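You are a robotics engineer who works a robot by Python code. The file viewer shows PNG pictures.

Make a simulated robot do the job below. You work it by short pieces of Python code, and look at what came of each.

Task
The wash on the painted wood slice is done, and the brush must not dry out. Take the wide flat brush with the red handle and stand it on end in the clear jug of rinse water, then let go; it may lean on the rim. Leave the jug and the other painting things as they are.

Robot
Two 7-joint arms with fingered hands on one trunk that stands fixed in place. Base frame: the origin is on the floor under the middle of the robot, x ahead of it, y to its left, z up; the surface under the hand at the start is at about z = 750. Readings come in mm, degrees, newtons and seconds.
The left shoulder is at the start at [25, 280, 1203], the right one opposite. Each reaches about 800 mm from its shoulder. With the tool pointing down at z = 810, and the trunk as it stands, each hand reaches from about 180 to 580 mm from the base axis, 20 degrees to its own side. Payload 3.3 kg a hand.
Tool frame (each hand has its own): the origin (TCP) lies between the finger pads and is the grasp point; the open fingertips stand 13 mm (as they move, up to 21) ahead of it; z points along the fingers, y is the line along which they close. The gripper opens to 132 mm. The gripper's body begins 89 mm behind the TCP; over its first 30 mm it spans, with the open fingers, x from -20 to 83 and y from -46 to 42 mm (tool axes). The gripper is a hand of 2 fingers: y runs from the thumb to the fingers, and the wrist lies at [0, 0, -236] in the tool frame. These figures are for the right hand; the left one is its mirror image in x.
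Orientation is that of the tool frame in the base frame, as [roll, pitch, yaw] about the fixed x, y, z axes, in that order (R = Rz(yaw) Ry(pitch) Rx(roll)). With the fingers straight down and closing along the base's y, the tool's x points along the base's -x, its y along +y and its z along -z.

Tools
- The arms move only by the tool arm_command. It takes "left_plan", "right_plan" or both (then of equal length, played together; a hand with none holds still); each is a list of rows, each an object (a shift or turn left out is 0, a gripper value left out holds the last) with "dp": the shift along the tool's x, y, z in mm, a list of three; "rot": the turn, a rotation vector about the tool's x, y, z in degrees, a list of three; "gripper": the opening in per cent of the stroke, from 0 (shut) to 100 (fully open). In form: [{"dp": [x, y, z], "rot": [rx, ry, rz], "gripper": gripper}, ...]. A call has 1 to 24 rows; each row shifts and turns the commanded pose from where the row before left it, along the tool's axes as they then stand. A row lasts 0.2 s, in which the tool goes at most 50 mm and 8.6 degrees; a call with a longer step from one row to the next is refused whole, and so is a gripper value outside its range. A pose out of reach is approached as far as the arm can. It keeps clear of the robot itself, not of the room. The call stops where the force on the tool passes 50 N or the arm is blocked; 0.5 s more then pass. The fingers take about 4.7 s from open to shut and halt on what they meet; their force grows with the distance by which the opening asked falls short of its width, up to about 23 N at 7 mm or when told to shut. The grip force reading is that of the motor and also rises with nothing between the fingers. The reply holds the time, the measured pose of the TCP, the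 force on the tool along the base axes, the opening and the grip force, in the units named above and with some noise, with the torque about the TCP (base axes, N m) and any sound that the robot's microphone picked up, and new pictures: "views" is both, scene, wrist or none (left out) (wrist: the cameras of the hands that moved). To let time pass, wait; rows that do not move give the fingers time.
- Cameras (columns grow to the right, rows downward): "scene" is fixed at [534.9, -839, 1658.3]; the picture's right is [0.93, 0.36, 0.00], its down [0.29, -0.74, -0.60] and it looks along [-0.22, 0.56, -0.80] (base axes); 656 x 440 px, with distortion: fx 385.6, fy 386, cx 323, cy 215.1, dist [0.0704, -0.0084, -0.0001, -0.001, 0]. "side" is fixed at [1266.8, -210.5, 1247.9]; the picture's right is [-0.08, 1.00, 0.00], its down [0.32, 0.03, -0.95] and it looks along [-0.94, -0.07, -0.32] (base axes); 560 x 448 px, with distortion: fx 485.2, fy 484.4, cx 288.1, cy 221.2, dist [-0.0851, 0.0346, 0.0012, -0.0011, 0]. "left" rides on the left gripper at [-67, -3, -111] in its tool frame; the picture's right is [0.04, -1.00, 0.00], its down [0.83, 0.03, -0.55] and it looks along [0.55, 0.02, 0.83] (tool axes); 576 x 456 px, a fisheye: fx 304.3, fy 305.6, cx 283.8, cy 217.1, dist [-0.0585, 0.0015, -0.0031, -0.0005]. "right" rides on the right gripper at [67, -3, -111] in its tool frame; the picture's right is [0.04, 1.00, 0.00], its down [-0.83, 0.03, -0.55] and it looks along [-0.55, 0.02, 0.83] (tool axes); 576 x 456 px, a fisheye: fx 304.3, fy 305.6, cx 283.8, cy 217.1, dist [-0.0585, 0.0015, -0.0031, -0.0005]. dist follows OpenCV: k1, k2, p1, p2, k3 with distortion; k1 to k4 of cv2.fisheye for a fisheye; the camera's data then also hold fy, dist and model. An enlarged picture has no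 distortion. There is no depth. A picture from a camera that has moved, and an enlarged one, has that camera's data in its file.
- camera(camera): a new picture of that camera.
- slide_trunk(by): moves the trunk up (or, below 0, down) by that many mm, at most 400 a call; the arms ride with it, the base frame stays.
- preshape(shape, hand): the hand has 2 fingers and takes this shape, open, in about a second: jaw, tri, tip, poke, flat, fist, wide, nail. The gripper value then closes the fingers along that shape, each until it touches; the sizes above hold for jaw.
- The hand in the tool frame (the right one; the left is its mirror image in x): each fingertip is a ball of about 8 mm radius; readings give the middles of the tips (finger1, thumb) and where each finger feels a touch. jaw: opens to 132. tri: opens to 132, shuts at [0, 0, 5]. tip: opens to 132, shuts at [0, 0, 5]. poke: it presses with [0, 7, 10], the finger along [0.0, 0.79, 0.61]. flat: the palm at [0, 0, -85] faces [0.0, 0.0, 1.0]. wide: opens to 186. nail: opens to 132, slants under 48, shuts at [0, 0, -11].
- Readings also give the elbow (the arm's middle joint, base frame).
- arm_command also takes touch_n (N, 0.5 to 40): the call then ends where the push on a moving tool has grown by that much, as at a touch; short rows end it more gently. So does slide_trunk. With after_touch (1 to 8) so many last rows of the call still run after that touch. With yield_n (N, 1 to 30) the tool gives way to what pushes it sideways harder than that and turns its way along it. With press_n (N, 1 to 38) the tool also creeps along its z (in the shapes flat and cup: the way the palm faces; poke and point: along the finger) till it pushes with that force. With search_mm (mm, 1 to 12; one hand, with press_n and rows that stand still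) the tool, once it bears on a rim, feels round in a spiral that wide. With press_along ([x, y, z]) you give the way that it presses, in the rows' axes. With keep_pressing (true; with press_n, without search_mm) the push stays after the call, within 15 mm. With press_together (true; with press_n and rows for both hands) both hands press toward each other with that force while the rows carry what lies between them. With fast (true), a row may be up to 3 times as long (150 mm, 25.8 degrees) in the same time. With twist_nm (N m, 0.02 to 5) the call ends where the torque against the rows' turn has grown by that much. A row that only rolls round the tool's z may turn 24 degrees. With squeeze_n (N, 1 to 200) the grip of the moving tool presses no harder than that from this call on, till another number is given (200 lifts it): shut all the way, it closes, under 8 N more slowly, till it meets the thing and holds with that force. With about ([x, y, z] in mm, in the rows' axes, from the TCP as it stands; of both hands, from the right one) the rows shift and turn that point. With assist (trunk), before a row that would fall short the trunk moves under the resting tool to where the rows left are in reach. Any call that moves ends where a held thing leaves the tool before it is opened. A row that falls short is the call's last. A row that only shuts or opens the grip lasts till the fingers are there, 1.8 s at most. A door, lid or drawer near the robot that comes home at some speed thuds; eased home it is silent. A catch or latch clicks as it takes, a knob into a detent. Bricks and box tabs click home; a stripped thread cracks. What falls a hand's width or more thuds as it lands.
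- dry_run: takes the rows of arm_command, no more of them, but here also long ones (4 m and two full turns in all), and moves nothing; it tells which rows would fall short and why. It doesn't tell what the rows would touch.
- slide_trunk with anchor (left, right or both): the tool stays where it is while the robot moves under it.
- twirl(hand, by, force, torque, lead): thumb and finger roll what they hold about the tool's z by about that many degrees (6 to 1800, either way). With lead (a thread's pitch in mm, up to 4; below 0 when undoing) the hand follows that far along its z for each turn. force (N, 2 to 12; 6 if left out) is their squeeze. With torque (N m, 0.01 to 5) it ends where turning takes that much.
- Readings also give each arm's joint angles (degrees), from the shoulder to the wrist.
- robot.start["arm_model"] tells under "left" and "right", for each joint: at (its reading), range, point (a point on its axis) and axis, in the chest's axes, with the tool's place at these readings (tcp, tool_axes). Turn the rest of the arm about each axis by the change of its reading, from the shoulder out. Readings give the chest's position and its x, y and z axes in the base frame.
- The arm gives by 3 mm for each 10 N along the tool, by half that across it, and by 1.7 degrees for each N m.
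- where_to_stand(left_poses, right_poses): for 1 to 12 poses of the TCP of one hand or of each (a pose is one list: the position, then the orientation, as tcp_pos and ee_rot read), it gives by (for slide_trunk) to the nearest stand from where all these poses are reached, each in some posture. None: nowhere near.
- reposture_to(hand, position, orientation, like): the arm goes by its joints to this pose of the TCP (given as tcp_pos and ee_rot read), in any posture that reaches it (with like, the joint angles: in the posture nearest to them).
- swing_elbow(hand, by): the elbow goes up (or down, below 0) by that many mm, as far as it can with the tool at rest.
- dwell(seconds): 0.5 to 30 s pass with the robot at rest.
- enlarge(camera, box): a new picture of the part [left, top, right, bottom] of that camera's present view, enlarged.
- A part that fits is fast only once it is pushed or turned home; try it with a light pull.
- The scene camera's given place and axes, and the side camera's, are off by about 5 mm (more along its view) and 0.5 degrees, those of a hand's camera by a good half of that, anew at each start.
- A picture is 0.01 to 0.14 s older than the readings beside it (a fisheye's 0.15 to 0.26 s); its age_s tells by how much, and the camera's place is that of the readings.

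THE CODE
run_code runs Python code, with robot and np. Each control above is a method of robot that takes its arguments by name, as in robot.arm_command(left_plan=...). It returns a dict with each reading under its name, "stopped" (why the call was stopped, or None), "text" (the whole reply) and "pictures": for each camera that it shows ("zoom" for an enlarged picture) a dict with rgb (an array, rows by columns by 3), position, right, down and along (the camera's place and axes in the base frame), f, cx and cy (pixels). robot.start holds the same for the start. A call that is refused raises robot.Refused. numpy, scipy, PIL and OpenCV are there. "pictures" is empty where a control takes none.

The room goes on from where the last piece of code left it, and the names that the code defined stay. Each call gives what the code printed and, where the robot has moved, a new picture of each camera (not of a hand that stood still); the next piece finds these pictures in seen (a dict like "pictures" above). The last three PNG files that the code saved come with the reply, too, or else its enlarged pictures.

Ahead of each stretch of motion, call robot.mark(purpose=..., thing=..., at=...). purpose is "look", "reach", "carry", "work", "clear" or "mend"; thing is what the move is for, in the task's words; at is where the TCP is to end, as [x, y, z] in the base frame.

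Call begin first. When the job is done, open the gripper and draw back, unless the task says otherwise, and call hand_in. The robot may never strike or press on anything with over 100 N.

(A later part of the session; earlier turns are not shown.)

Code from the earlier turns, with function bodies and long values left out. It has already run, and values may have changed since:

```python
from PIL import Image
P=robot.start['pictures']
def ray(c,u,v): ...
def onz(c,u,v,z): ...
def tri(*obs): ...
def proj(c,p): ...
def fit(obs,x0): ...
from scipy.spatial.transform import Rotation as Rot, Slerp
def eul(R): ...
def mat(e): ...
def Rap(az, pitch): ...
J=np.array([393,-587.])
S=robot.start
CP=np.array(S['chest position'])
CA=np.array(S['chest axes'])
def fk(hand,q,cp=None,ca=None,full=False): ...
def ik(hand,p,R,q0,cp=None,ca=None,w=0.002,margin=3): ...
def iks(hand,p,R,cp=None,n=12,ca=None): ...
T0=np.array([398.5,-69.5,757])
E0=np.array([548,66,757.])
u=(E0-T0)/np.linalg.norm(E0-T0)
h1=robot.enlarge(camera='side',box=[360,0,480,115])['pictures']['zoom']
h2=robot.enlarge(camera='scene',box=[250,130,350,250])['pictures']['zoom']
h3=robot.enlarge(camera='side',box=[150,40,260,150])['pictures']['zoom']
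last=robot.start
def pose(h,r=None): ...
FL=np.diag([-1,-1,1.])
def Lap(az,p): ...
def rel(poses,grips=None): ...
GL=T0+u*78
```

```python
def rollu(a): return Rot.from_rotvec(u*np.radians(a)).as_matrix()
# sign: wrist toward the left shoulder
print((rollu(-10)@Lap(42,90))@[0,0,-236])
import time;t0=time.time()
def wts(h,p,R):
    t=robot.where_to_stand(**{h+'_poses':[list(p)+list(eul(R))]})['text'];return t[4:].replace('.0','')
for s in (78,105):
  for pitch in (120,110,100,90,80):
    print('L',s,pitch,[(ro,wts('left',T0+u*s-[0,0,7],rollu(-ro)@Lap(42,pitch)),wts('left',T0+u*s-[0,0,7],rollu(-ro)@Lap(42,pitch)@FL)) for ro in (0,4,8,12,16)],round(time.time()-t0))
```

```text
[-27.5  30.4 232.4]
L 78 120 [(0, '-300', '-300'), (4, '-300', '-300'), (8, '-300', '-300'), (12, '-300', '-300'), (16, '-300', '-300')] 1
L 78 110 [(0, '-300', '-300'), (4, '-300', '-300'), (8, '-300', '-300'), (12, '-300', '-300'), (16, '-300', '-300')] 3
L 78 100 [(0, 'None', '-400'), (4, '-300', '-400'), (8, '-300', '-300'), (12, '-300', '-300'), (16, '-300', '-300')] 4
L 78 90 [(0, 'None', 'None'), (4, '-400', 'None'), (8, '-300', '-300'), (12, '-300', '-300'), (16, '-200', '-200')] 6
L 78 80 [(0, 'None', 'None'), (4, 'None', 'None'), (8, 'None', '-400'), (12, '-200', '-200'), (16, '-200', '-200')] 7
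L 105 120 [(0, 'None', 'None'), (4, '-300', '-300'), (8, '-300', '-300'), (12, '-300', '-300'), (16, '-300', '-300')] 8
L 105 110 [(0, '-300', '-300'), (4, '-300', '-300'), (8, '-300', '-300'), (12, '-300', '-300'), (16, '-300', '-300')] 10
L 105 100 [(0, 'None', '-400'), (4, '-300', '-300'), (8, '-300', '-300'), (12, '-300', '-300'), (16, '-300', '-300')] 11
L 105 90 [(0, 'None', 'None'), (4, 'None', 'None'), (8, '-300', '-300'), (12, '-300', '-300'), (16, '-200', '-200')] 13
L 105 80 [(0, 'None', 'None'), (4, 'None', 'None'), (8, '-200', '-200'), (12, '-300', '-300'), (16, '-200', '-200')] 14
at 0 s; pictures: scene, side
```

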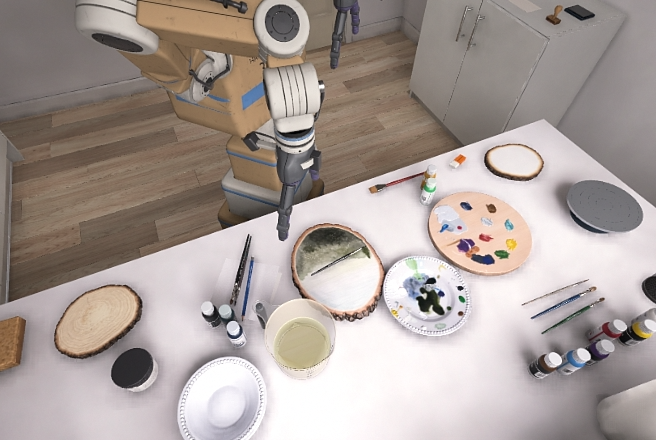

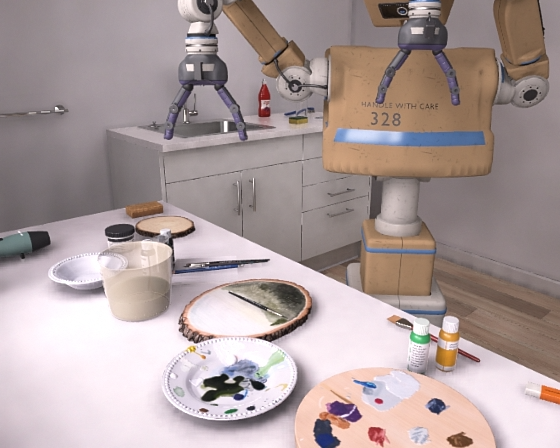

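```python
for s in (78,105,130,180):
  for pitch in (100,90,80,75,70,60):
    print('R',s,pitch,[(ro,wts('right',T0+u*s-[0,0,0],rollu(ro)@Rap(42,pitch)),wts('right',T0+u*s-[0,0,0],rollu(ro)@Rap(42,pitch)@FL)) for ro in (0,6,12,20)])
for c,pts in ((P['scene'],[(0,305),(250,222),(350,186),(540,120)]),(P['side'],[(160,203),(330,280),(558,400)]),(P['left'],[(245,0),(420,180),(498,297)])):
    print([onz(c,a,b,750)[:2] for a,b in pts])
t1=robot.enlarge(camera='side',box=[280,0,560,330])['pictures']['zoom']
t2=robot.enlarge(camera='scene',box=[60,0,380,240])['pictures']['zoom']
for i,z in enumerate([t1,t2]):
    Image.fromarray(z['rgb']).resize((z['rgb'].shape[1]*2,z['rgb'].shape[0]*2),Image.LANCZOS).save(f't{i}.png')
```

```text
R 78 100 [(0, 'None', 'None'), (6, 'None', 'None'), (12, 'None', 'None'), (20, 'None', 'None')]
R 78 90 [(0, 'None', 'None'), (6, '-400', '-400'), (12, '-300', '-300'), (20, '-300', '-300')]
R 78 80 [(0, 'None', '-100'), (6, '-200', '-200'), (12, '-300', '-300'), (20, '-300', '-300')]
R 78 75 [(0, 'None', '-100'), (6, '-200', '-200'), (12, '-200', '-200'), (20, '-200', '-200')]
R 78 70 [(0, '-200', '-100'), (6, '-200', '-100'), (12, '-100', '-100'), (20, '-200', '-200')]
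R 78 60 [(0, '0', '-100'), (6, '-100', '-100'), (12, '-100', '-100'), (20, '-100', '-100')]
R 105 100 [(0, 'None', 'None'), (6, 'None', 'None'), (12, 'None', 'None'), (20, 'None', 'None')]
R 105 90 [(0, 'None', 'None'), (6, 'None', 'None'), (12, '-400', 'None'), (20, '-300', 'None')]
R 105 80 [(0, 'None', '-100'), (6, '-200', '-200'), (12, '-300', '-300'), (20, '-300', '-300')]
R 105 75 [(0, 'None', '-100'), (6, '-200', '-200'), (12, '-300', '-300'), (20, '-300', '-300')]
R 105 70 [(0, '0', '-100'), (6, '-200', '-200'), (12, '-200', '-200'), (20, '-300', '-300')]
R 105 60 [(0, '-200', '-100'), (6, '-100', '-100'), (12, '-100', '-100'), (20, '-200', '-200')]
R 130 100 [(0, 'None', 'None'), (6, 'None', 'None'), (12, 'None', 'None'), (20, 'None', 'None')]
R 130 90 [(0, 'None', 'None'), (6, 'None', 'None'), (12, 'None', 'None'), (20, 'None', 'None')]
R 130 80 [(0, 'None', 'None'), (6, 'None', 'None'), (12, '-300', '-200'), (20, '-300', '-200')]
R 130 75 [(0, 'None', '-100'), (6, '-200', '-200'), (12, '-300', '-300'), (20, '-300', '-300')]
R 130 70 [(0, 'None', '-100'), (6, '0', '-300'), (12, '-300', '-300'), (20, '-300', '-300')]
R 130 60 [(0, '0', '-200'), (6, '-200', '-200'), (12, '-200', '-200'), (20, '-200', '-200')]
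R 180 100 [(0, 'None', 'None'), (6, 'None', 'None'), (12, 'None', 'None'), (20, 'None', 'None')]
R 180 90 [(0, 'None', 'None'), (6, 'None', 'None'), (12, 'None', 'None'), (20, 'None', 'None')]
R 180 80 [(0, 'None', 'None'), (6, 'None', 'None'), (12, 'None', 'None'), (20, 'None', 'None')]
R 180 75 [(0, 'None', 'None'), (6, 'None', 'None'), (12, 'None', 'None'), (20, 'None', 'None')]
R 180 70 [(0, 'None', 'None'), (6, 'None', '-200'), (12, '-300', '-200'), (20, '-300', '-300')]
R 180 60 [(0, '-200', '-200'), (6, '-300', '-300'), (12, '-300', '-300'), (20, '-300', '-300')]
[array([-342.7, -731.2]), array([  98.4, -296.3]), array([325.3, -59.4]), array([852.1, 472.3])]
[array([-372. , -805.2]), array([ 223.3, -193.1]), array([632.6, 161.8])]
[array([434.5,  32.2]), array([  75.7, -309.5]), array([-381.4, -772.3])]
at 0 s; pictures: scene, side, t0.png, t1.png
```

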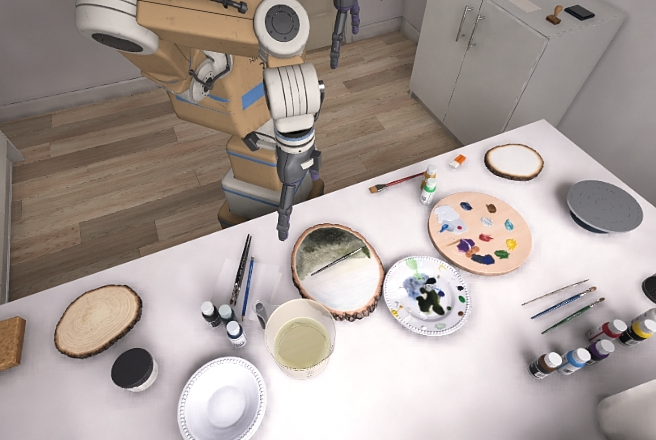

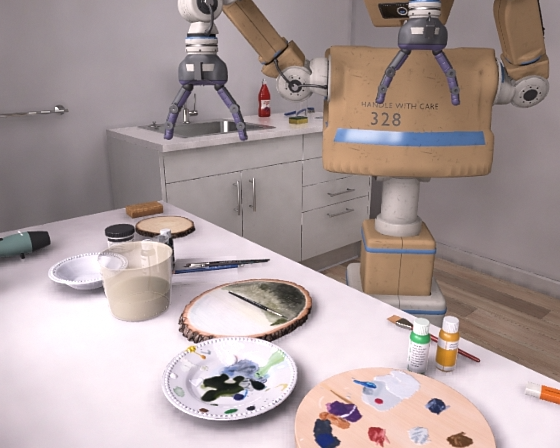

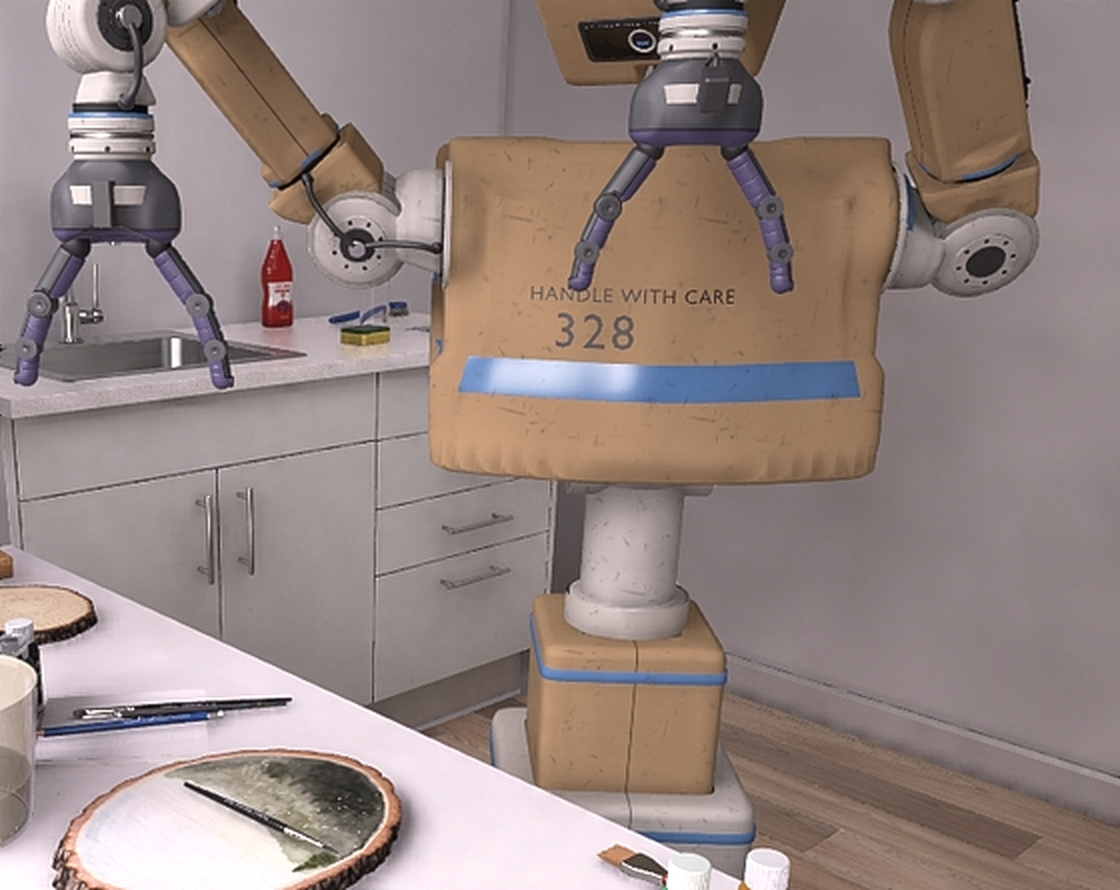

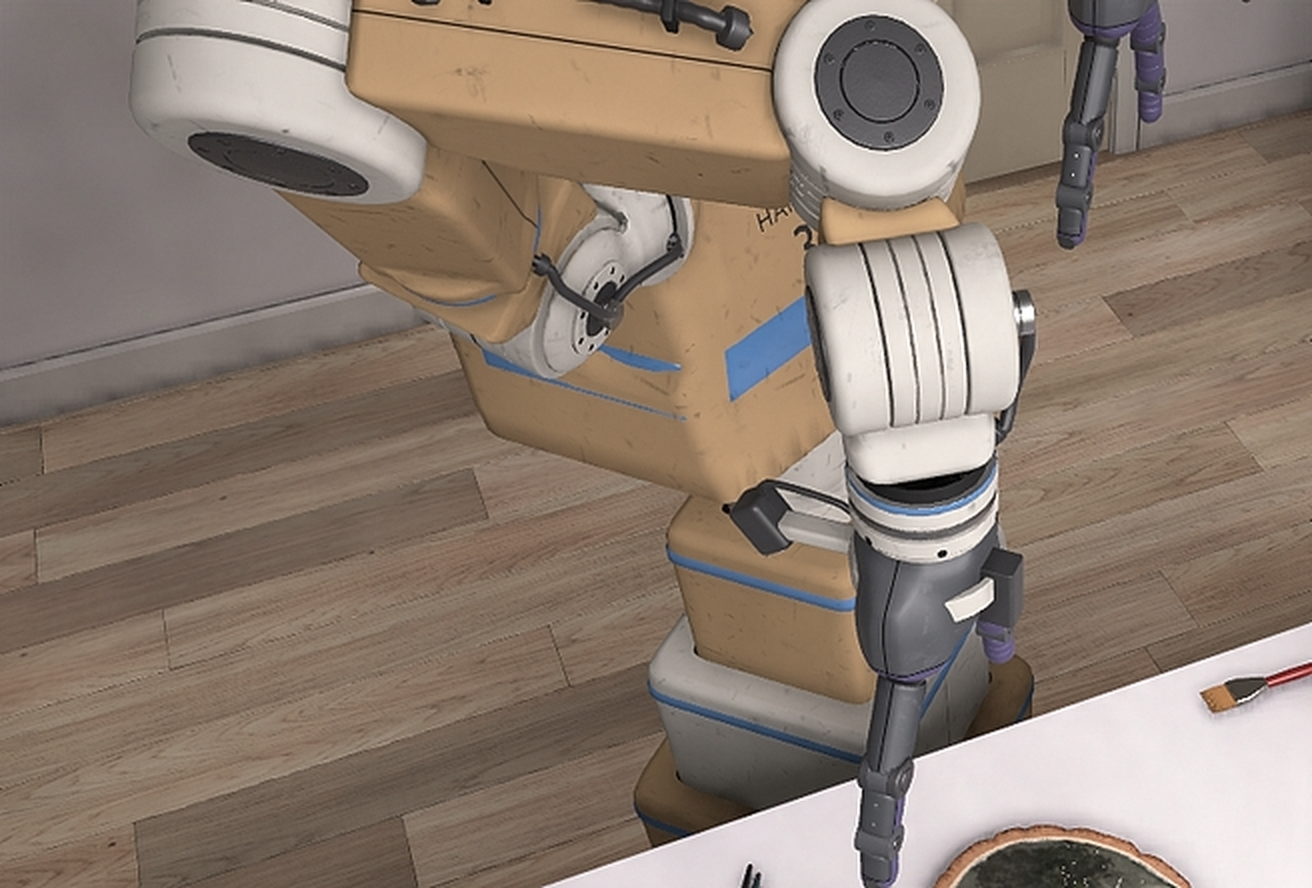

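```python
def byfor(w,a):
    R=Lap(0,a)@Rot.from_euler('z',90,degrees=True).as_matrix()
    t=wts('left',w+R[:,2]*236,R)
    return -9999 if t=='None' else float(t)
out={}
for x,a in ((100,80),(250,65),(400,45),(480,30)):
    seq=[(z,byfor(np.array([x,330,z]),a)) for z in range(1050,150,-10)]
    ch=[(seq[i][0],seq[i][1]) for i in range(len(seq)-1) if seq[i][1]!=seq[i+1][1]]
    print(x,ch);out[x]=ch
for z in (1200,1100,1000,900,800,720):
    print(z,[(x,byfor(np.array([x,330,z]),0)) for x in range(520,800,20)])
```

```text
100 [(1000, 100.0), (760, 0.0), (660, -100.0), (560, -200.0), (450, -300.0), (330, -400.0)]
250 [(820, 0.0), (710, -100.0), (600, -200.0), (490, -300.0), (300, -400.0)]
400 [(950, 0.0), (840, -100.0), (730, -200.0), (600, -300.0), (370, -400.0)]
480 [(1040, -100.0), (880, -200.0), (730, -300.0), (440, -400.0)]
1200 [(520, 0.0), (540, 0.0), (560, -9999), (580, -9999), (600, -9999), (620, -9999), (640, -9999), (660, -9999), (680, -9999), (700, -9999), (720, -9999), (740, -9999), (760, -9999), (780, -9999)]
1100 [(520, -100.0), (540, -100.0), (560, -100.0), (580, -9999), (600, -9999), (620, -9999), (640, -9999), (660, -9999), (680, -9999), (700, -9999), (720, -9999), (740, -9999), (760, -9999), (780, -9999)]
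1000 [(520, -300.0), (540, -300.0), (560, -300.0), (580, -300.0), (600, -9999), (620, -9999), (640, -9999), (660, -9999), (680, -9999), (700, -9999), (720, -9999), (740, -9999), (760, -9999), (780, -9999)]
900 [(520, -400.0), (540, -400.0), (560, -400.0), (580, -400.0), (600, -400.0), (620, -9999), (640, -9999), (660, -9999), (680, -9999), (700, -9999), (720, -9999), (740, -9999), (760, -9999), (780, -9999)]
800 [(520, -400.0), (540, -400.0), (560, -400.0), (580, -400.0), (600, -400.0), (620, -9999), (640, -9999), (660, -9999), (680, -9999), (700, -9999), (720, -9999), (740, -9999), (760, -9999), (780, -9999)]
720 [(520, -400.0), (540, -400.0), (560, -400.0), (580, -400.0), (600, -400.0), (620, -9999), (640, -9999), (660, -9999), (680, -9999), (700, -9999), (720, -9999), (740, -9999), (760, -9999), (780, -9999)]
at 0 s; pictures: scene, side
```

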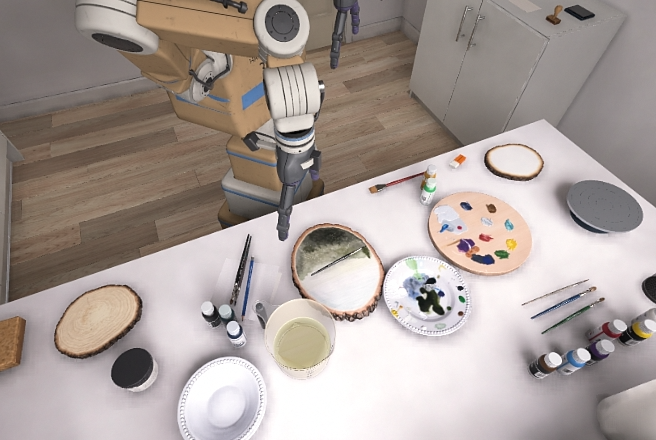

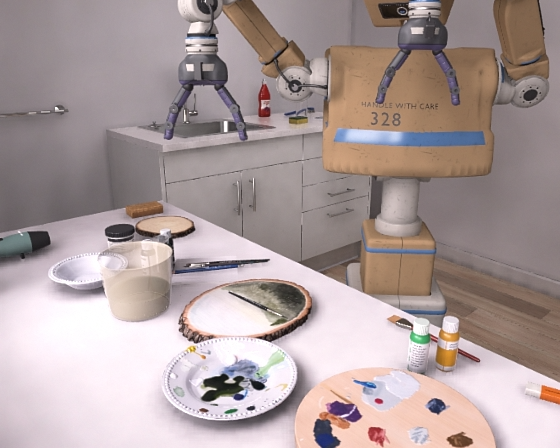

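```python
print('corner',tri((t1,435/2,465/2),(t2,727/2,505/2)))
Rup=Lap(0,-70)@Rot.from_euler('z',90,degrees=True).as_matrix()
def hp(z): return list(np.array([200,330,z])+Rup[:,2]*236)+list(eul(Rup))
low=list(T0+u*78-[0,0,7])+list(eul(Lap(42,110)))
print([(z,robot.where_to_stand(left_poses=[hp(z)])['text']) for z in (1640,1660,1680,1700,1720)])
for lvl,zz in ((-100,1540),(-200,1440),(-300,1345)):
  print('level',lvl)
  for s in (78,95,115):
    o=[]
    for pitch in (110,100,95,90,80,70):
        best=None
        for ro in (0,2,4,6,8,10,12,15,18,22):
            t=robot.where_to_stand(left_poses=[hp(zz),list(T0+u*s-[0,0,3])+list(eul(rollu(-ro)@Lap(42,pitch)))])['text']
            if 'None' not in t: best=(ro,t[4:]);break
        o.append((pitch,best))
    print(s,o)
```

```text
corner (array([  71.3, -209.5,  984.5]), [3.1, 3.1])
[(1640, 'by: 100.0'), (1660, 'by: 100.0'), (1680, 'by: 100.0'), (1700, 'by: 100.0'), (1720, 'by: 200.0')]
level -100
78 [(110, (8, '-100.0')), (100, (8, '-100.0')), (95, (6, '-100.0')), (90, (8, '-100.0')), (80, (10, '-100.0')), (70, (18, '-100.0'))]
95 [(110, (10, '-100.0')), (100, (8, '-100.0')), (95, (8, '-100.0')), (90, (8, '-100.0')), (80, (10, '-100.0')), (70, (15, '-100.0'))]
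115 [(110, (12, '-100.0')), (100, (8, '-100.0')), (95, (8, '-100.0')), (90, (8, '-100.0')), (80, (8, '-100.0')), (70, (12, '-100.0'))]
level -200
78 [(110, (0, '-200.0')), (100, (4, '-200.0')), (95, (6, '-100.0')), (90, (6, '-200.0')), (80, (10, '-100.0')), (70, (18, '-100.0'))]
95 [(110, (2, '-200.0')), (100, (4, '-200.0')), (95, (6, '-200.0')), (90, (6, '-200.0')), (80, (8, '-200.0')), (70, (15, '-100.0'))]
115 [(110, (4, '-200.0')), (100, (2, '-200.0')), (95, (6, '-200.0')), (90, (6, '-200.0')), (80, (8, '-100.0')), (70, (12, '-200.0'))]
level -300
78 [(110, (0, '-200.0')), (100, (4, '-200.0')), (95, (6, '-200.0')), (90, (6, '-200.0')), (80, (10, '-200.0')), (70, (18, '-200.0'))]
95 [(110, (0, '-300.0')), (100, (4, '-200.0')), (95, (6, '-200.0')), (90, (6, '-200.0')), (80, (8, '-200.0')), (70, (15, '-200.0'))]
115 [(110, (0, '-300.0')), (100, (2, '-200.0')), (95, (6, '-200.0')), (90, (6, '-200.0')), (80, (8, '-200.0')), (70, (12, '-200.0'))]
at 0 s; pictures: scene, side
```

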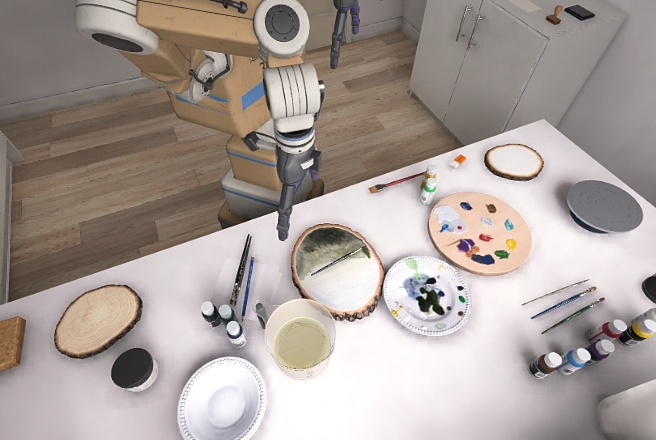

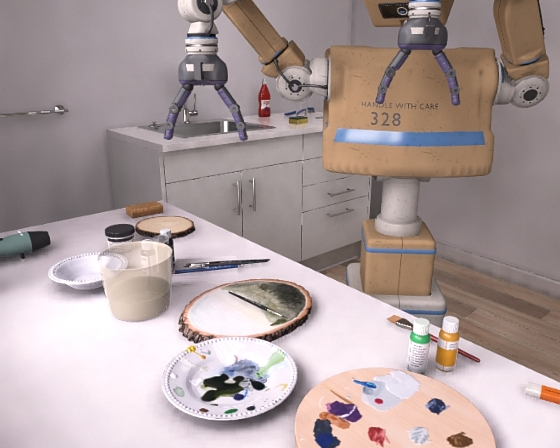

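```python
def interp(wps,step=30,rstep=6):
    out=[wps[0]]
    for (p0,R0),(p1,R1) in zip(wps[:-1],wps[1:]):
        rv=Rot.from_matrix(R0.T@R1).as_rotvec()
        n=max(1,int(np.ceil(max(np.linalg.norm(p1-p0)/step,np.degrees(np.linalg.norm(rv))/rstep))))
        for i in range(1,n+1): out.append((p0+(p1-p0)*i/n,R0@Rot.from_rotvec(rv*i/n).as_matrix()))
    return out
def chest(by):
    return CP+[-by*0.185,0,by],(Rot.from_euler('y',-by*0.029,degrees=True).as_matrix()@CA.T).T
def sim(h,q,wps,by,show=True):
    cp,ca=chest(by) if np.isscalar(by) else by;q=np.array(q,float)
    for a,b in zip(wps[:-1],wps[1:]):
        em=0
        for p,R in interp([a,b])[1:]:
            q,e=ik(h,p,R,q,cp,ca,w=0.1,margin=2);em=max(em,e)
        if show: print('  ',h,b[0],q,'err',round(em,1),'elbow',fk(h,q,cp,ca,True)[2][3])
    return q
def simtr(h,q,p,R,by):
    for b in np.linspace(0,by,10):
        q,e=ik(h,p+[0,0,b],R,q,*chest(b),w=0.1,margin=2)
    return q
BY=-230
RGL=rollu(-5)@Lap(42,102)
H=np.array([470,-130,930.]);RHL=Lap(-45,22)
ut=RGL.T@u
HG=H+RHL@ut*90;print(HG,RHL@ut)
RHR=Rap(45,42)@FL
pl,Rl=pose('left');pr,Rr=pose('right')
ML=(np.array([380,-20,1160.]),rollu(-3)@Lap(22,92))
q=sim('left',S['left_joint angles'],[(pl,Rl),ML],0)
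q=simtr('left',q,*ML,BY)
sim('left',q,[(ML[0]+[0,0,BY],ML[1]),(GL+[0,0,70],RGL),(GL,RGL),(GL+[-10,0,130],RGL),(H,RHL)],BY)
W=HG-RHR[:,2]*0+np.array([-60,-200,-20])
q=sim('right',S['right_joint angles'],[(pr,Rr),(W-[0,0,BY],RHR)],0)
q=simtr('right',q,W-[0,0,BY],RHR,BY)
RPJ=Rot.from_euler('x',-22,degrees=True).as_matrix()@Rap(0,42)@FL
sim('right',q,[(W,RHR),(HG,RHR),(HG+[-10,-100,20],RHR),(np.r_[J+[0,55],1070],RPJ),(np.r_[J+[0,80],913],RPJ)],BY)
print(robot.dry_run(left_plan=rel([(pl,Rl),ML]),right_plan=rel([(pr,Rr),(W-[0,0,BY],RHR)]))['text'])
L=lambda p,R:list(p)+list(eul(R))
print(robot.where_to_stand(left_poses=[hp(1440),L(GL,RGL),L(GL+[0,0,100],RGL),L(H,RHL)],right_poses=[L(W,RHR)]*3+[L(HG,RHR)])['text'])
```

```text
[ 481.3 -140.8 1018.6] [ 0.1 -0.1  1. ]
   left [ 380.  -20. 1160.] [ 147.4  -21.  -130.    60.5  -49.7   74.3  -65.4] err 0.9 elbow [ 186.7  154.8 1412.7]
   left [456.3 -17.1 820. ] [ 133.6  -12.1 -124.1   63.5  -50.    56.5  -49.5] err 0.0 elbow [ 303.5  195.3 1121.6]
   left [456.3 -17.1 750. ] [ 125.2  -11.1 -124.3   67.4  -47.3   46.   -48.2] err 0.0 elbow [ 324.2  200.5 1086. ]
   left [446.3 -17.1 880. ] [ 141.3  -13.3 -125.2   60.7  -51.    66.1  -49.8] err 0.1 elbow [ 280.3  190.  1150.6]
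   left [ 470. -130.  930.] [ 153.9   -9.3 -124.6  112.3  -17.4  -30.8  -99.7] err 0.1 elbow [ 239.1  209.4 1197.5]
   right [ 421.3 -340.8 1228.6] [ -1.1 117.8  28.8 105.3 -46.8  40.7  11.8] err 0.0 elbow [  55.5 -532.4 1350.3]
   right [ 481.3 -140.8 1018.6] [-11.3 142.1  50.1 112.4 -30.8  24.7  47.5] err 0.1 elbow [ 164.2 -442.9 1195.2]
   right [ 471.3 -240.8 1038.6] [ -2.  130.2  41.6 108.3 -38.   36.9  32.3] err 0.0 elbow [ 122.8 -491.5 1167.3]
   right [ 393. -532. 1070.] [ 36.  126.7  16.6 111.1 -77.1  16.   19. ] err 0.0 elbow [   5.9 -509.7 1144.1]
   right [ 393. -507.  913.] [ 55.4 106.9  -9.1 141.7 -80.9  -7.7  35. ] err 0.2 elbow [  26.6 -561.1 1046.8]
every row is in reach
left fingertips at the last pose, as now bent (base frame): [[350.0, 51.0, 1152.0], [406.0, -87.0, 1159.0]]
right fingertips at the last pose, as now bent (base frame): [[370.0, -286.0, 1228.0], [475.0, -390.0, 1228.0]]
by: None
at 0 s; pictures: scene, side
```

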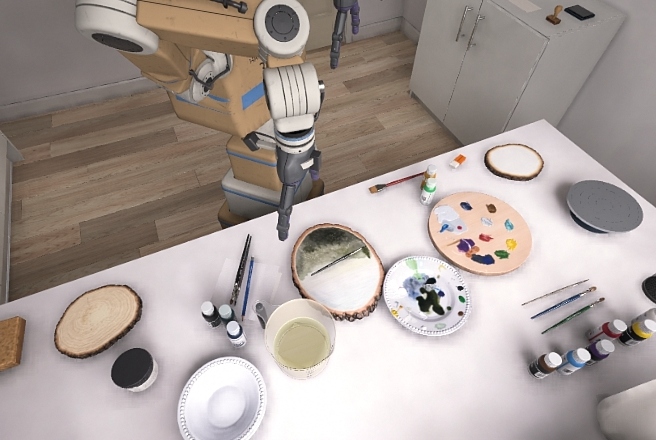

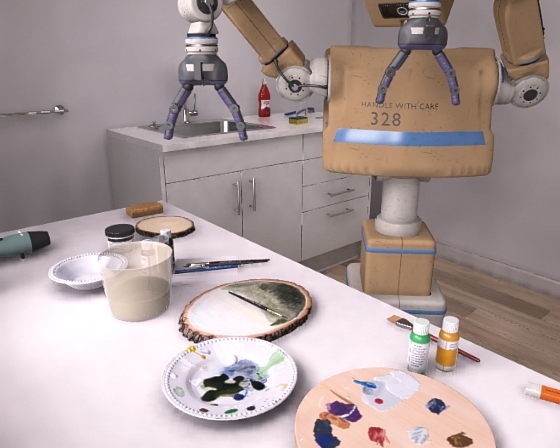

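```python
for nm,p,R in (('grasp',GL,RGL),('g+50',GL+[0,0,50],RGL),('g+100',GL+[0,0,100],RGL),('g+100 r10',GL+[0,0,100],rollu(-10)@Lap(42,100)),('g+100 r15',GL+[-10,0,130],rollu(-15)@Lap(42,100)),('H',H,RHL),('ML',ML[0]+[0,0,BY],ML[1])):
    print(nm,[robot.where_to_stand(left_poses=[hp(z),L(p,R)])['text'] for z in (1440,1345,1250)])
for nm,p,R in (('W',W,RHR),('HG',HG,RHR)):
    print(nm,robot.where_to_stand(left_poses=[L(GL,RGL),hp(1440)],right_poses=[L(p,R)]*2)['text'])
for az in (45,25,0):
    a=np.radians(az);hh=np.array([np.cos(a),np.sin(a),0]);ld=np.array([np.sin(a),-np.cos(a)])
    RPJ=Rot.from_rotvec(hh*np.radians(22)).as_matrix()@Rap(az,42)@FL
    print(az,RPJ@RHR.T@RHL@ut)
    sim('right',q,[(W,RHR),(HG,RHR),(np.r_[J+ld*55,1070],RPJ),(np.r_[J+ld*80,913],RPJ)],BY)
    print(robot.where_to_stand(left_poses=[L(GL,RGL),hp(1440)],right_poses=[L(np.r_[J+ld*55,1070],RPJ),L(np.r_[J+ld*80,913],RPJ)])['text'])
```

```text
grasp ['by: -200.0', 'by: -200.0', 'by: -300.0']
g+50 ['by: -100.0', 'by: -200.0', 'by: -200.0']
g+100 ['by: -100.0', 'by: -100.0', 'by: -100.0']
g+100 r10 ['by: -100.0', 'by: -100.0', 'by: -100.0']
g+100 r15 ['by: -100.0', 'by: -100.0', 'by: -100.0']
H ['by: 0.0', 'by: 0.0', 'by: -100.0']
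ML ['by: 0.0', 'by: 0.0', 'by: -100.0']
W by: -200.0
HG by: -200.0
45 [ 0.4 -0.4  0.8]
   right [ 481.3 -140.8 1018.6] [-11.3 142.1  50.1 112.4 -30.8  24.7  47.5] err 0.1 elbow [ 164.2 -442.9 1195.2]
   right [ 431.9 -625.9 1070. ] [-23.1 123.3   8.4  17.3   0.  113.   26.9] err 51.7 elbow [ 175.  -522.3 1097.1]
   right [ 449.6 -643.6  913. ] [-53.1 117.1  24.6  11.6  -0.  109.4  12.8] err 46.9 elbow [ 204.6 -534.9 1018.3]
by: None
25 [ 0.2 -0.5  0.8]
   right [ 481.3 -140.8 1018.6] [-11.3 142.1  50.1 112.4 -30.8  24.7  47.5] err 0.1 elbow [ 164.2 -442.9 1195.2]
   right [ 416.2 -636.8 1070. ] [-21.9 123.1   5.   12.   -2.  111.4  35.9] err 14.2 elbow [ 171.6 -523.6 1097.5]
   right [ 426.8 -659.5  913. ] [-39.6 111.5  13.9  19.4   2.7 100.8  25.9] err 9.6 elbow [ 168.6 -549.6 1027.6]
by: None
0 [ 0.  -0.5  0.8]
   right [ 481.3 -140.8 1018.6] [-11.3 142.1  50.1 112.4 -30.8  24.7  47.5] err 0.1 elbow [ 164.2 -442.9 1195.2]
   right [ 393. -642. 1070.] [  9.2 130.4  -8.8  43.9 -63.7  76.7   0.6] err 0.3 elbow [  90.9 -505.7 1157.8]
   right [ 393. -667.  913.] [ 37.9 105.8 -15.9  58.7 -72.9  44.3 -11.8] err 0.2 elbow [  54.6 -563.5 1047.6]
by: -200.0
at 0 s; pictures: scene, side
```

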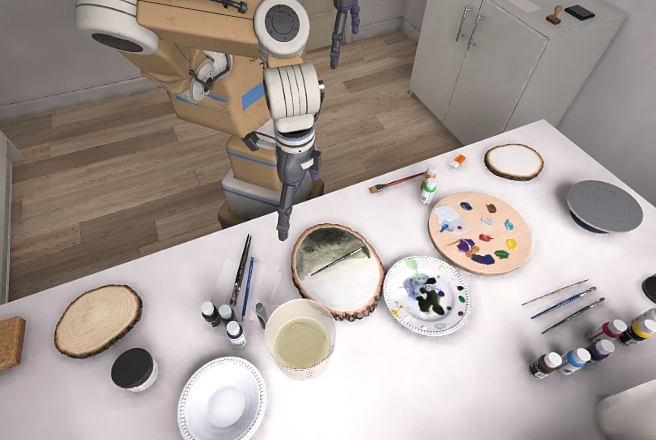

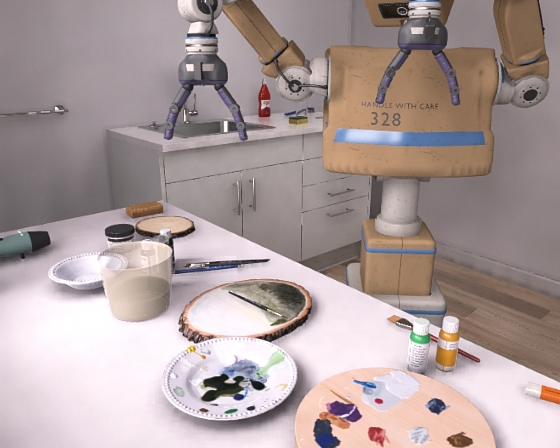

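```python
for nm,p,R in (('g+50',GL+[0,0,50],RGL),('g+100',GL+[0,0,100],RGL),('g+100 r10',GL+[0,0,100],rollu(-10)@Lap(42,100)),('H',H,RHL),('ML',ML[0]+[0,0,BY],ML[1])):
    print(nm,robot.where_to_stand(left_poses=[hp(1440),L(GL,RGL),L(p,R)])['text'])
print('both',robot.where_to_stand(left_poses=[L(H,RHL)],right_poses=[L(HG,RHR)])['text'])
print('both',robot.where_to_stand(left_poses=[L(H,RHL),L(GL,RGL),hp(1440)],right_poses=[L(HG,RHR),L(W,RHR),L(W,RHR)])['text'])
up=np.array([-43,0,230])
print(robot.dry_run(left_plan=rel([(pl,Rl),ML,(H+up,RHL),(H+up,RHL)]),right_plan=rel([(pr,Rr),(W+up,RHR),(W+up,RHR),(HG+up,RHR)]))['text'])
```

```text
g+50 by: -200.0
g+100 by: None
g+100 r10 by: -200.0
H by: -200.0
ML by: -200.0
both by: 0.0
both by: -200.0
every row is in reach
left fingertips at the last pose, as now bent (base frame): [[480.0, -79.0, 1159.0], [375.0, -184.0, 1159.0]]
right fingertips at the last pose, as now bent (base frame): [[388.0, -86.0, 1248.0], [492.0, -190.0, 1248.0]]
at 0 s; pictures: scene, side
```

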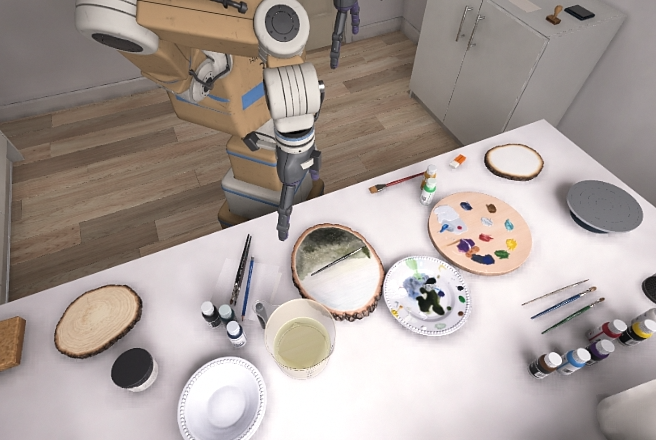

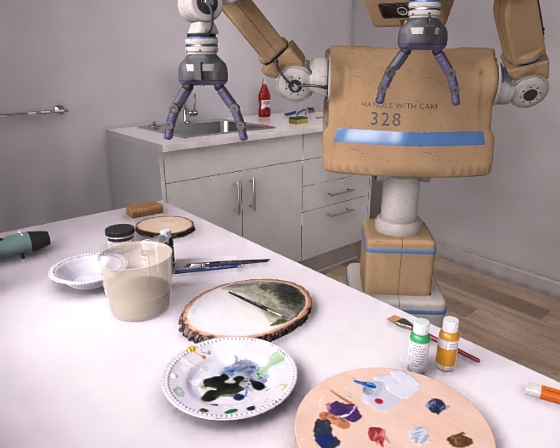

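```python
def smooth(wps,n):
    # n poses along waypoints, eased at both ends, corners rounded
    d=[max(np.linalg.norm(b[0]-a[0]),5.8*np.degrees(Rot.from_matrix(a[1].T@b[1]).magnitude()),1e-3) for a,b in zip(wps[:-1],wps[1:])]
    ts=np.r_[0,np.cumsum(d)]/sum(d)
    x=np.linspace(0,1,n+1);e=0.45*x+0.55*(3*x**2-2*x**3);e=np.clip(e,0,1);ts[-1]=1
    from scipy.interpolate import PchipInterpolator
    ps=PchipInterpolator(ts,np.array([w[0] for w in wps]))(e)
    Rs=Slerp(ts,Rot.from_matrix([w[1] for w in wps]))(e).as_matrix()
    return list(zip(ps,Rs))
def show(r,hs=('left','right')):
    print('stopped',r['stopped'],'t',r['clock'],'chest',r['chest position'])
    for h in hs:
        print(h,r[h+'_tcp_pos'],r[h+'_ee_rot'],'F',r[h+'_contact_force'],'w',r[h+'_gripper_width'],'gf',r[h+'_finger_force'],r[h+'_fingertips'],r[h+'_joint angles'],[(k,r[k]) for k in r if k.startswith(h) and 'touch' in k])
def do(f,**k):
    global last
    last=f(**k);return last
ML=(np.array([410,-20,1145.]),rollu(-13)@Lap(38,94))
lp=rel(smooth([(pl,Rl),ML],12),[20]*12);rp=rel(smooth([(pr,Rr),(W-[0,0,BY],RHR)],12),[32]*12)
t=robot.dry_run(left_plan=lp,right_plan=rp)['text'];print(t)
t2_=robot.where_to_stand(left_poses=[hp(1440),L(GL,RGL),L(ML[0]+[0,0,-200],ML[1])])['text'];print(t2_)
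if t.startswith('every row') and 'None' not in t2_:
    robot.mark(purpose='reach',thing='wide flat brush with the red handle',at=[456,-17,752])
    do(robot.preshape,shape='nail',hand='left')
    show(do(robot.arm_command,left_plan=lp,right_plan=rp))
    show(do(robot.slide_trunk,by=-225));print(last['text'])
```

```text
every row is in reach
left fingertips at the last pose, as now bent (base frame): [[364.0, 38.0, 1124.0], [453.0, -76.0, 1158.0]]
right fingertips at the last pose, as now bent (base frame): [[370.0, -286.0, 1228.0], [475.0, -390.0, 1228.0]]
by: -200.0
stopped None t 4.5 chest [7.6, -3.5, 1203.1]
left [408.1, -17.9, 1146.2] [-167.0, -3.1, -143.0] F [0.2, 0.4, -0.3] w 25.0 gf 0.0 [[0.0, 20.6, -11.0], [-0.3, -22.0, -11.3]] [137.0, -8.0, -108.2, 66.8, -68.7, 48.3, -59.4] []
right [422.0, -340.3, 1230.2] [-179.9, 48.1, -135.0] F [0.6, -0.5, 1.3] w 42.7 gf 0.0 [[0.6, 29.6, 5.2], [-0.2, -30.1, 4.6]] [0.5, 117.8, 28.5, 105.9, -47.3, 41.0, 12.3] []
stopped None t 7.8 chest [32.4, -1.8, 977.0]
left [407.2, -17.5, 920.8] [-167.1, -3.1, -143.0] F [0.4, 0.2, -0.2] w 25.0 gf 0.0 [[0.0, 20.6, -11.0], [-0.3, -22.0, -11.3]] [143.6, -5.0, -101.8, 73.6, -71.7, 44.4, -55.6] []
right [419.8, -339.9, 1007.2] [179.9, 48.0, -135.2] F [0.4, 0.3, -1.0] w 42.8 gf 0.0 [[0.6, 29.6, 5.2], [-0.2, -30.1, 4.6]] [17.5, 118.9, 19.3, 110.4, -44.4, 42.9, 15.4] []
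clock: 7.8
left_tcp_pos: [407.2, -17.5, 920.8]
left_ee_rot: [-167.1, -3.1, -143.0]
left_contact_force: [0.4, 0.2, -0.2]
left_wrist_torque: [0.01, -0.01, 0.01]
left_gripper_width: 25.0
left_finger_force: 0.0
left_shape: nail
left_fingertips: [[0.0, 20.6, -11.0], [-0.3, -22.0, -11.3]]
left_joint angles: [143.6, -5.0, -101.8, 73.6, -71.7, 44.4, -55.6]
left_elbow: [252.8, 227.6, 1179.1]
right_tcp_pos: [419.8, -339.9, 1007.2]
right_ee_rot: [179.9, 48.0, -135.2]
right_contact_force: [0.4, 0.3, -1.0]
right_wrist_torque: [0.02, -0.01, 0.02]
right_gripper_width: 42.8
right_finger_force: 0.0
right_shape: jaw
right_fingertips: [[0.6, 29.6, 5.2], [-0.2, -30.1, 4.6]]
right_joint angles: [17.5, 118.9, 19.3, 110.4, -44.4, 42.9, 15.4]
right_elbow: [51.5, -532.2, 1127.5]
trunk travel left (down, up): [-259.0, 502.0]
chest position: [32.4, -1.8, 977.0]
chest axes: [[0.99, 0.0003, -0.1409], [0.0, 1.0, 0.0021], [0.1409, -0.0021, 0.99]]
at 8 s; pictures: scene, right, left, side
```

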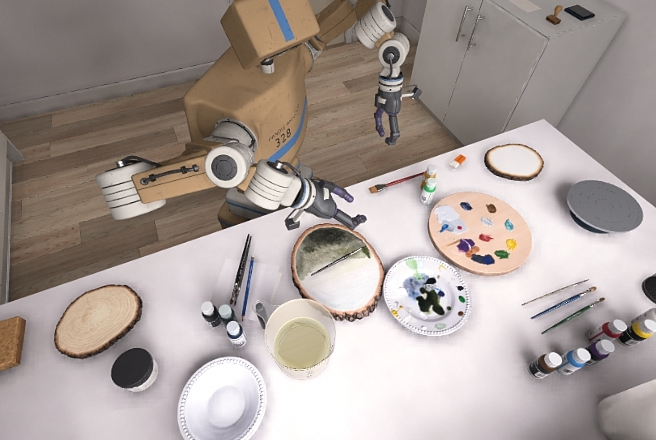

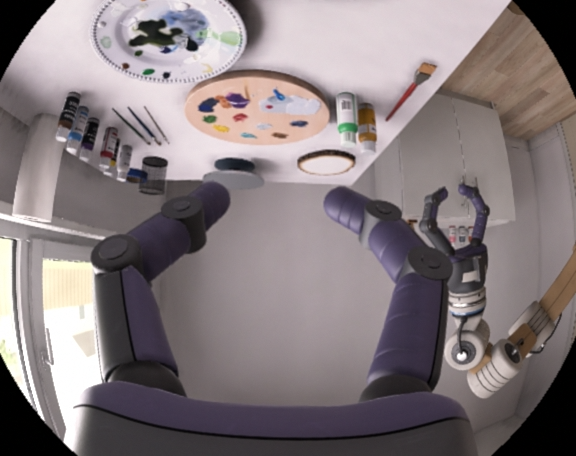

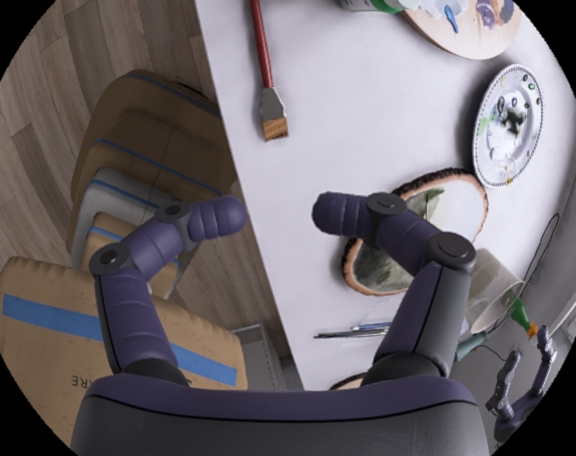

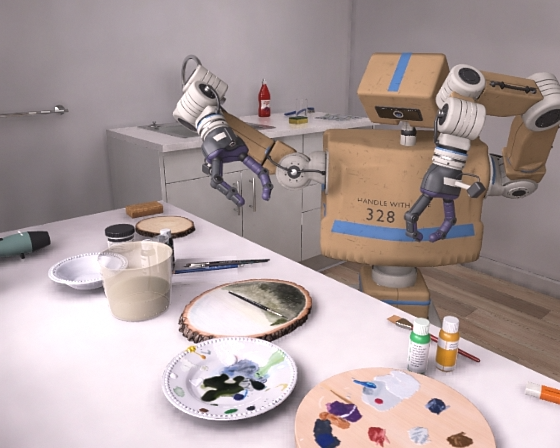

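```python
def zoom(cam,box,name,sc=1.5):
    z=robot.enlarge(camera=cam,box=box)['pictures']['zoom']
    z=dict(z);im=Image.fromarray(z['rgb']);im=im.resize((round(im.width*sc),round(im.height*sc)),Image.LANCZOS)
    z['rgb']=np.array(im);z['f']*=sc;z['cx']=(z['cx']+.5)*sc-.5;z['cy']=(z['cy']+.5)*sc-.5
    im.save(name+'.png');return z
S1=last;P1=dict(seen)
a1=zoom('left',[170,0,410,250],'a1')
a2=zoom('side',[395,190,470,255],'a2')
a3=zoom('right',[370,50,510,250],'a3')
def tips(h,r=None):
    r=r or last;p,R=pose(h,r);return p+np.array(r[h+'_fingertips'])@R.T
for c in (a1,a2,a3): print(proj(c,tips('left')).tolist(),proj(c,[T0,T0+u*55,E0]).tolist())
```

```text
[[274.0786549730575, 789.042367686764], [548.3136217498219, 779.3694318164735]] [[404.91120160529533, 575.8941298733266], [385.24917589584993, 418.11393466120137], [293.5318406888477, -317.8824101276739]]
[[445.3333902292359, 487.88723004355325], [296.1774862743655, 482.02049996551]] [[1.6291516749442962, 1295.6585034828097], [227.53373017024887, 1413.0356962047028], [942.1510335596265, 1784.341906557046]]
[[388.63808776524445, 645.1244035141667], [303.61644910167115, 660.8847257146168]] [[312.29593838065426, 207.34346591424844], [234.22591524566798, 297.03398077845776], [102.07404908142115, 448.85626083649544]]
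at 8 s; pictures: a1.png, a2.png, a3.png
```

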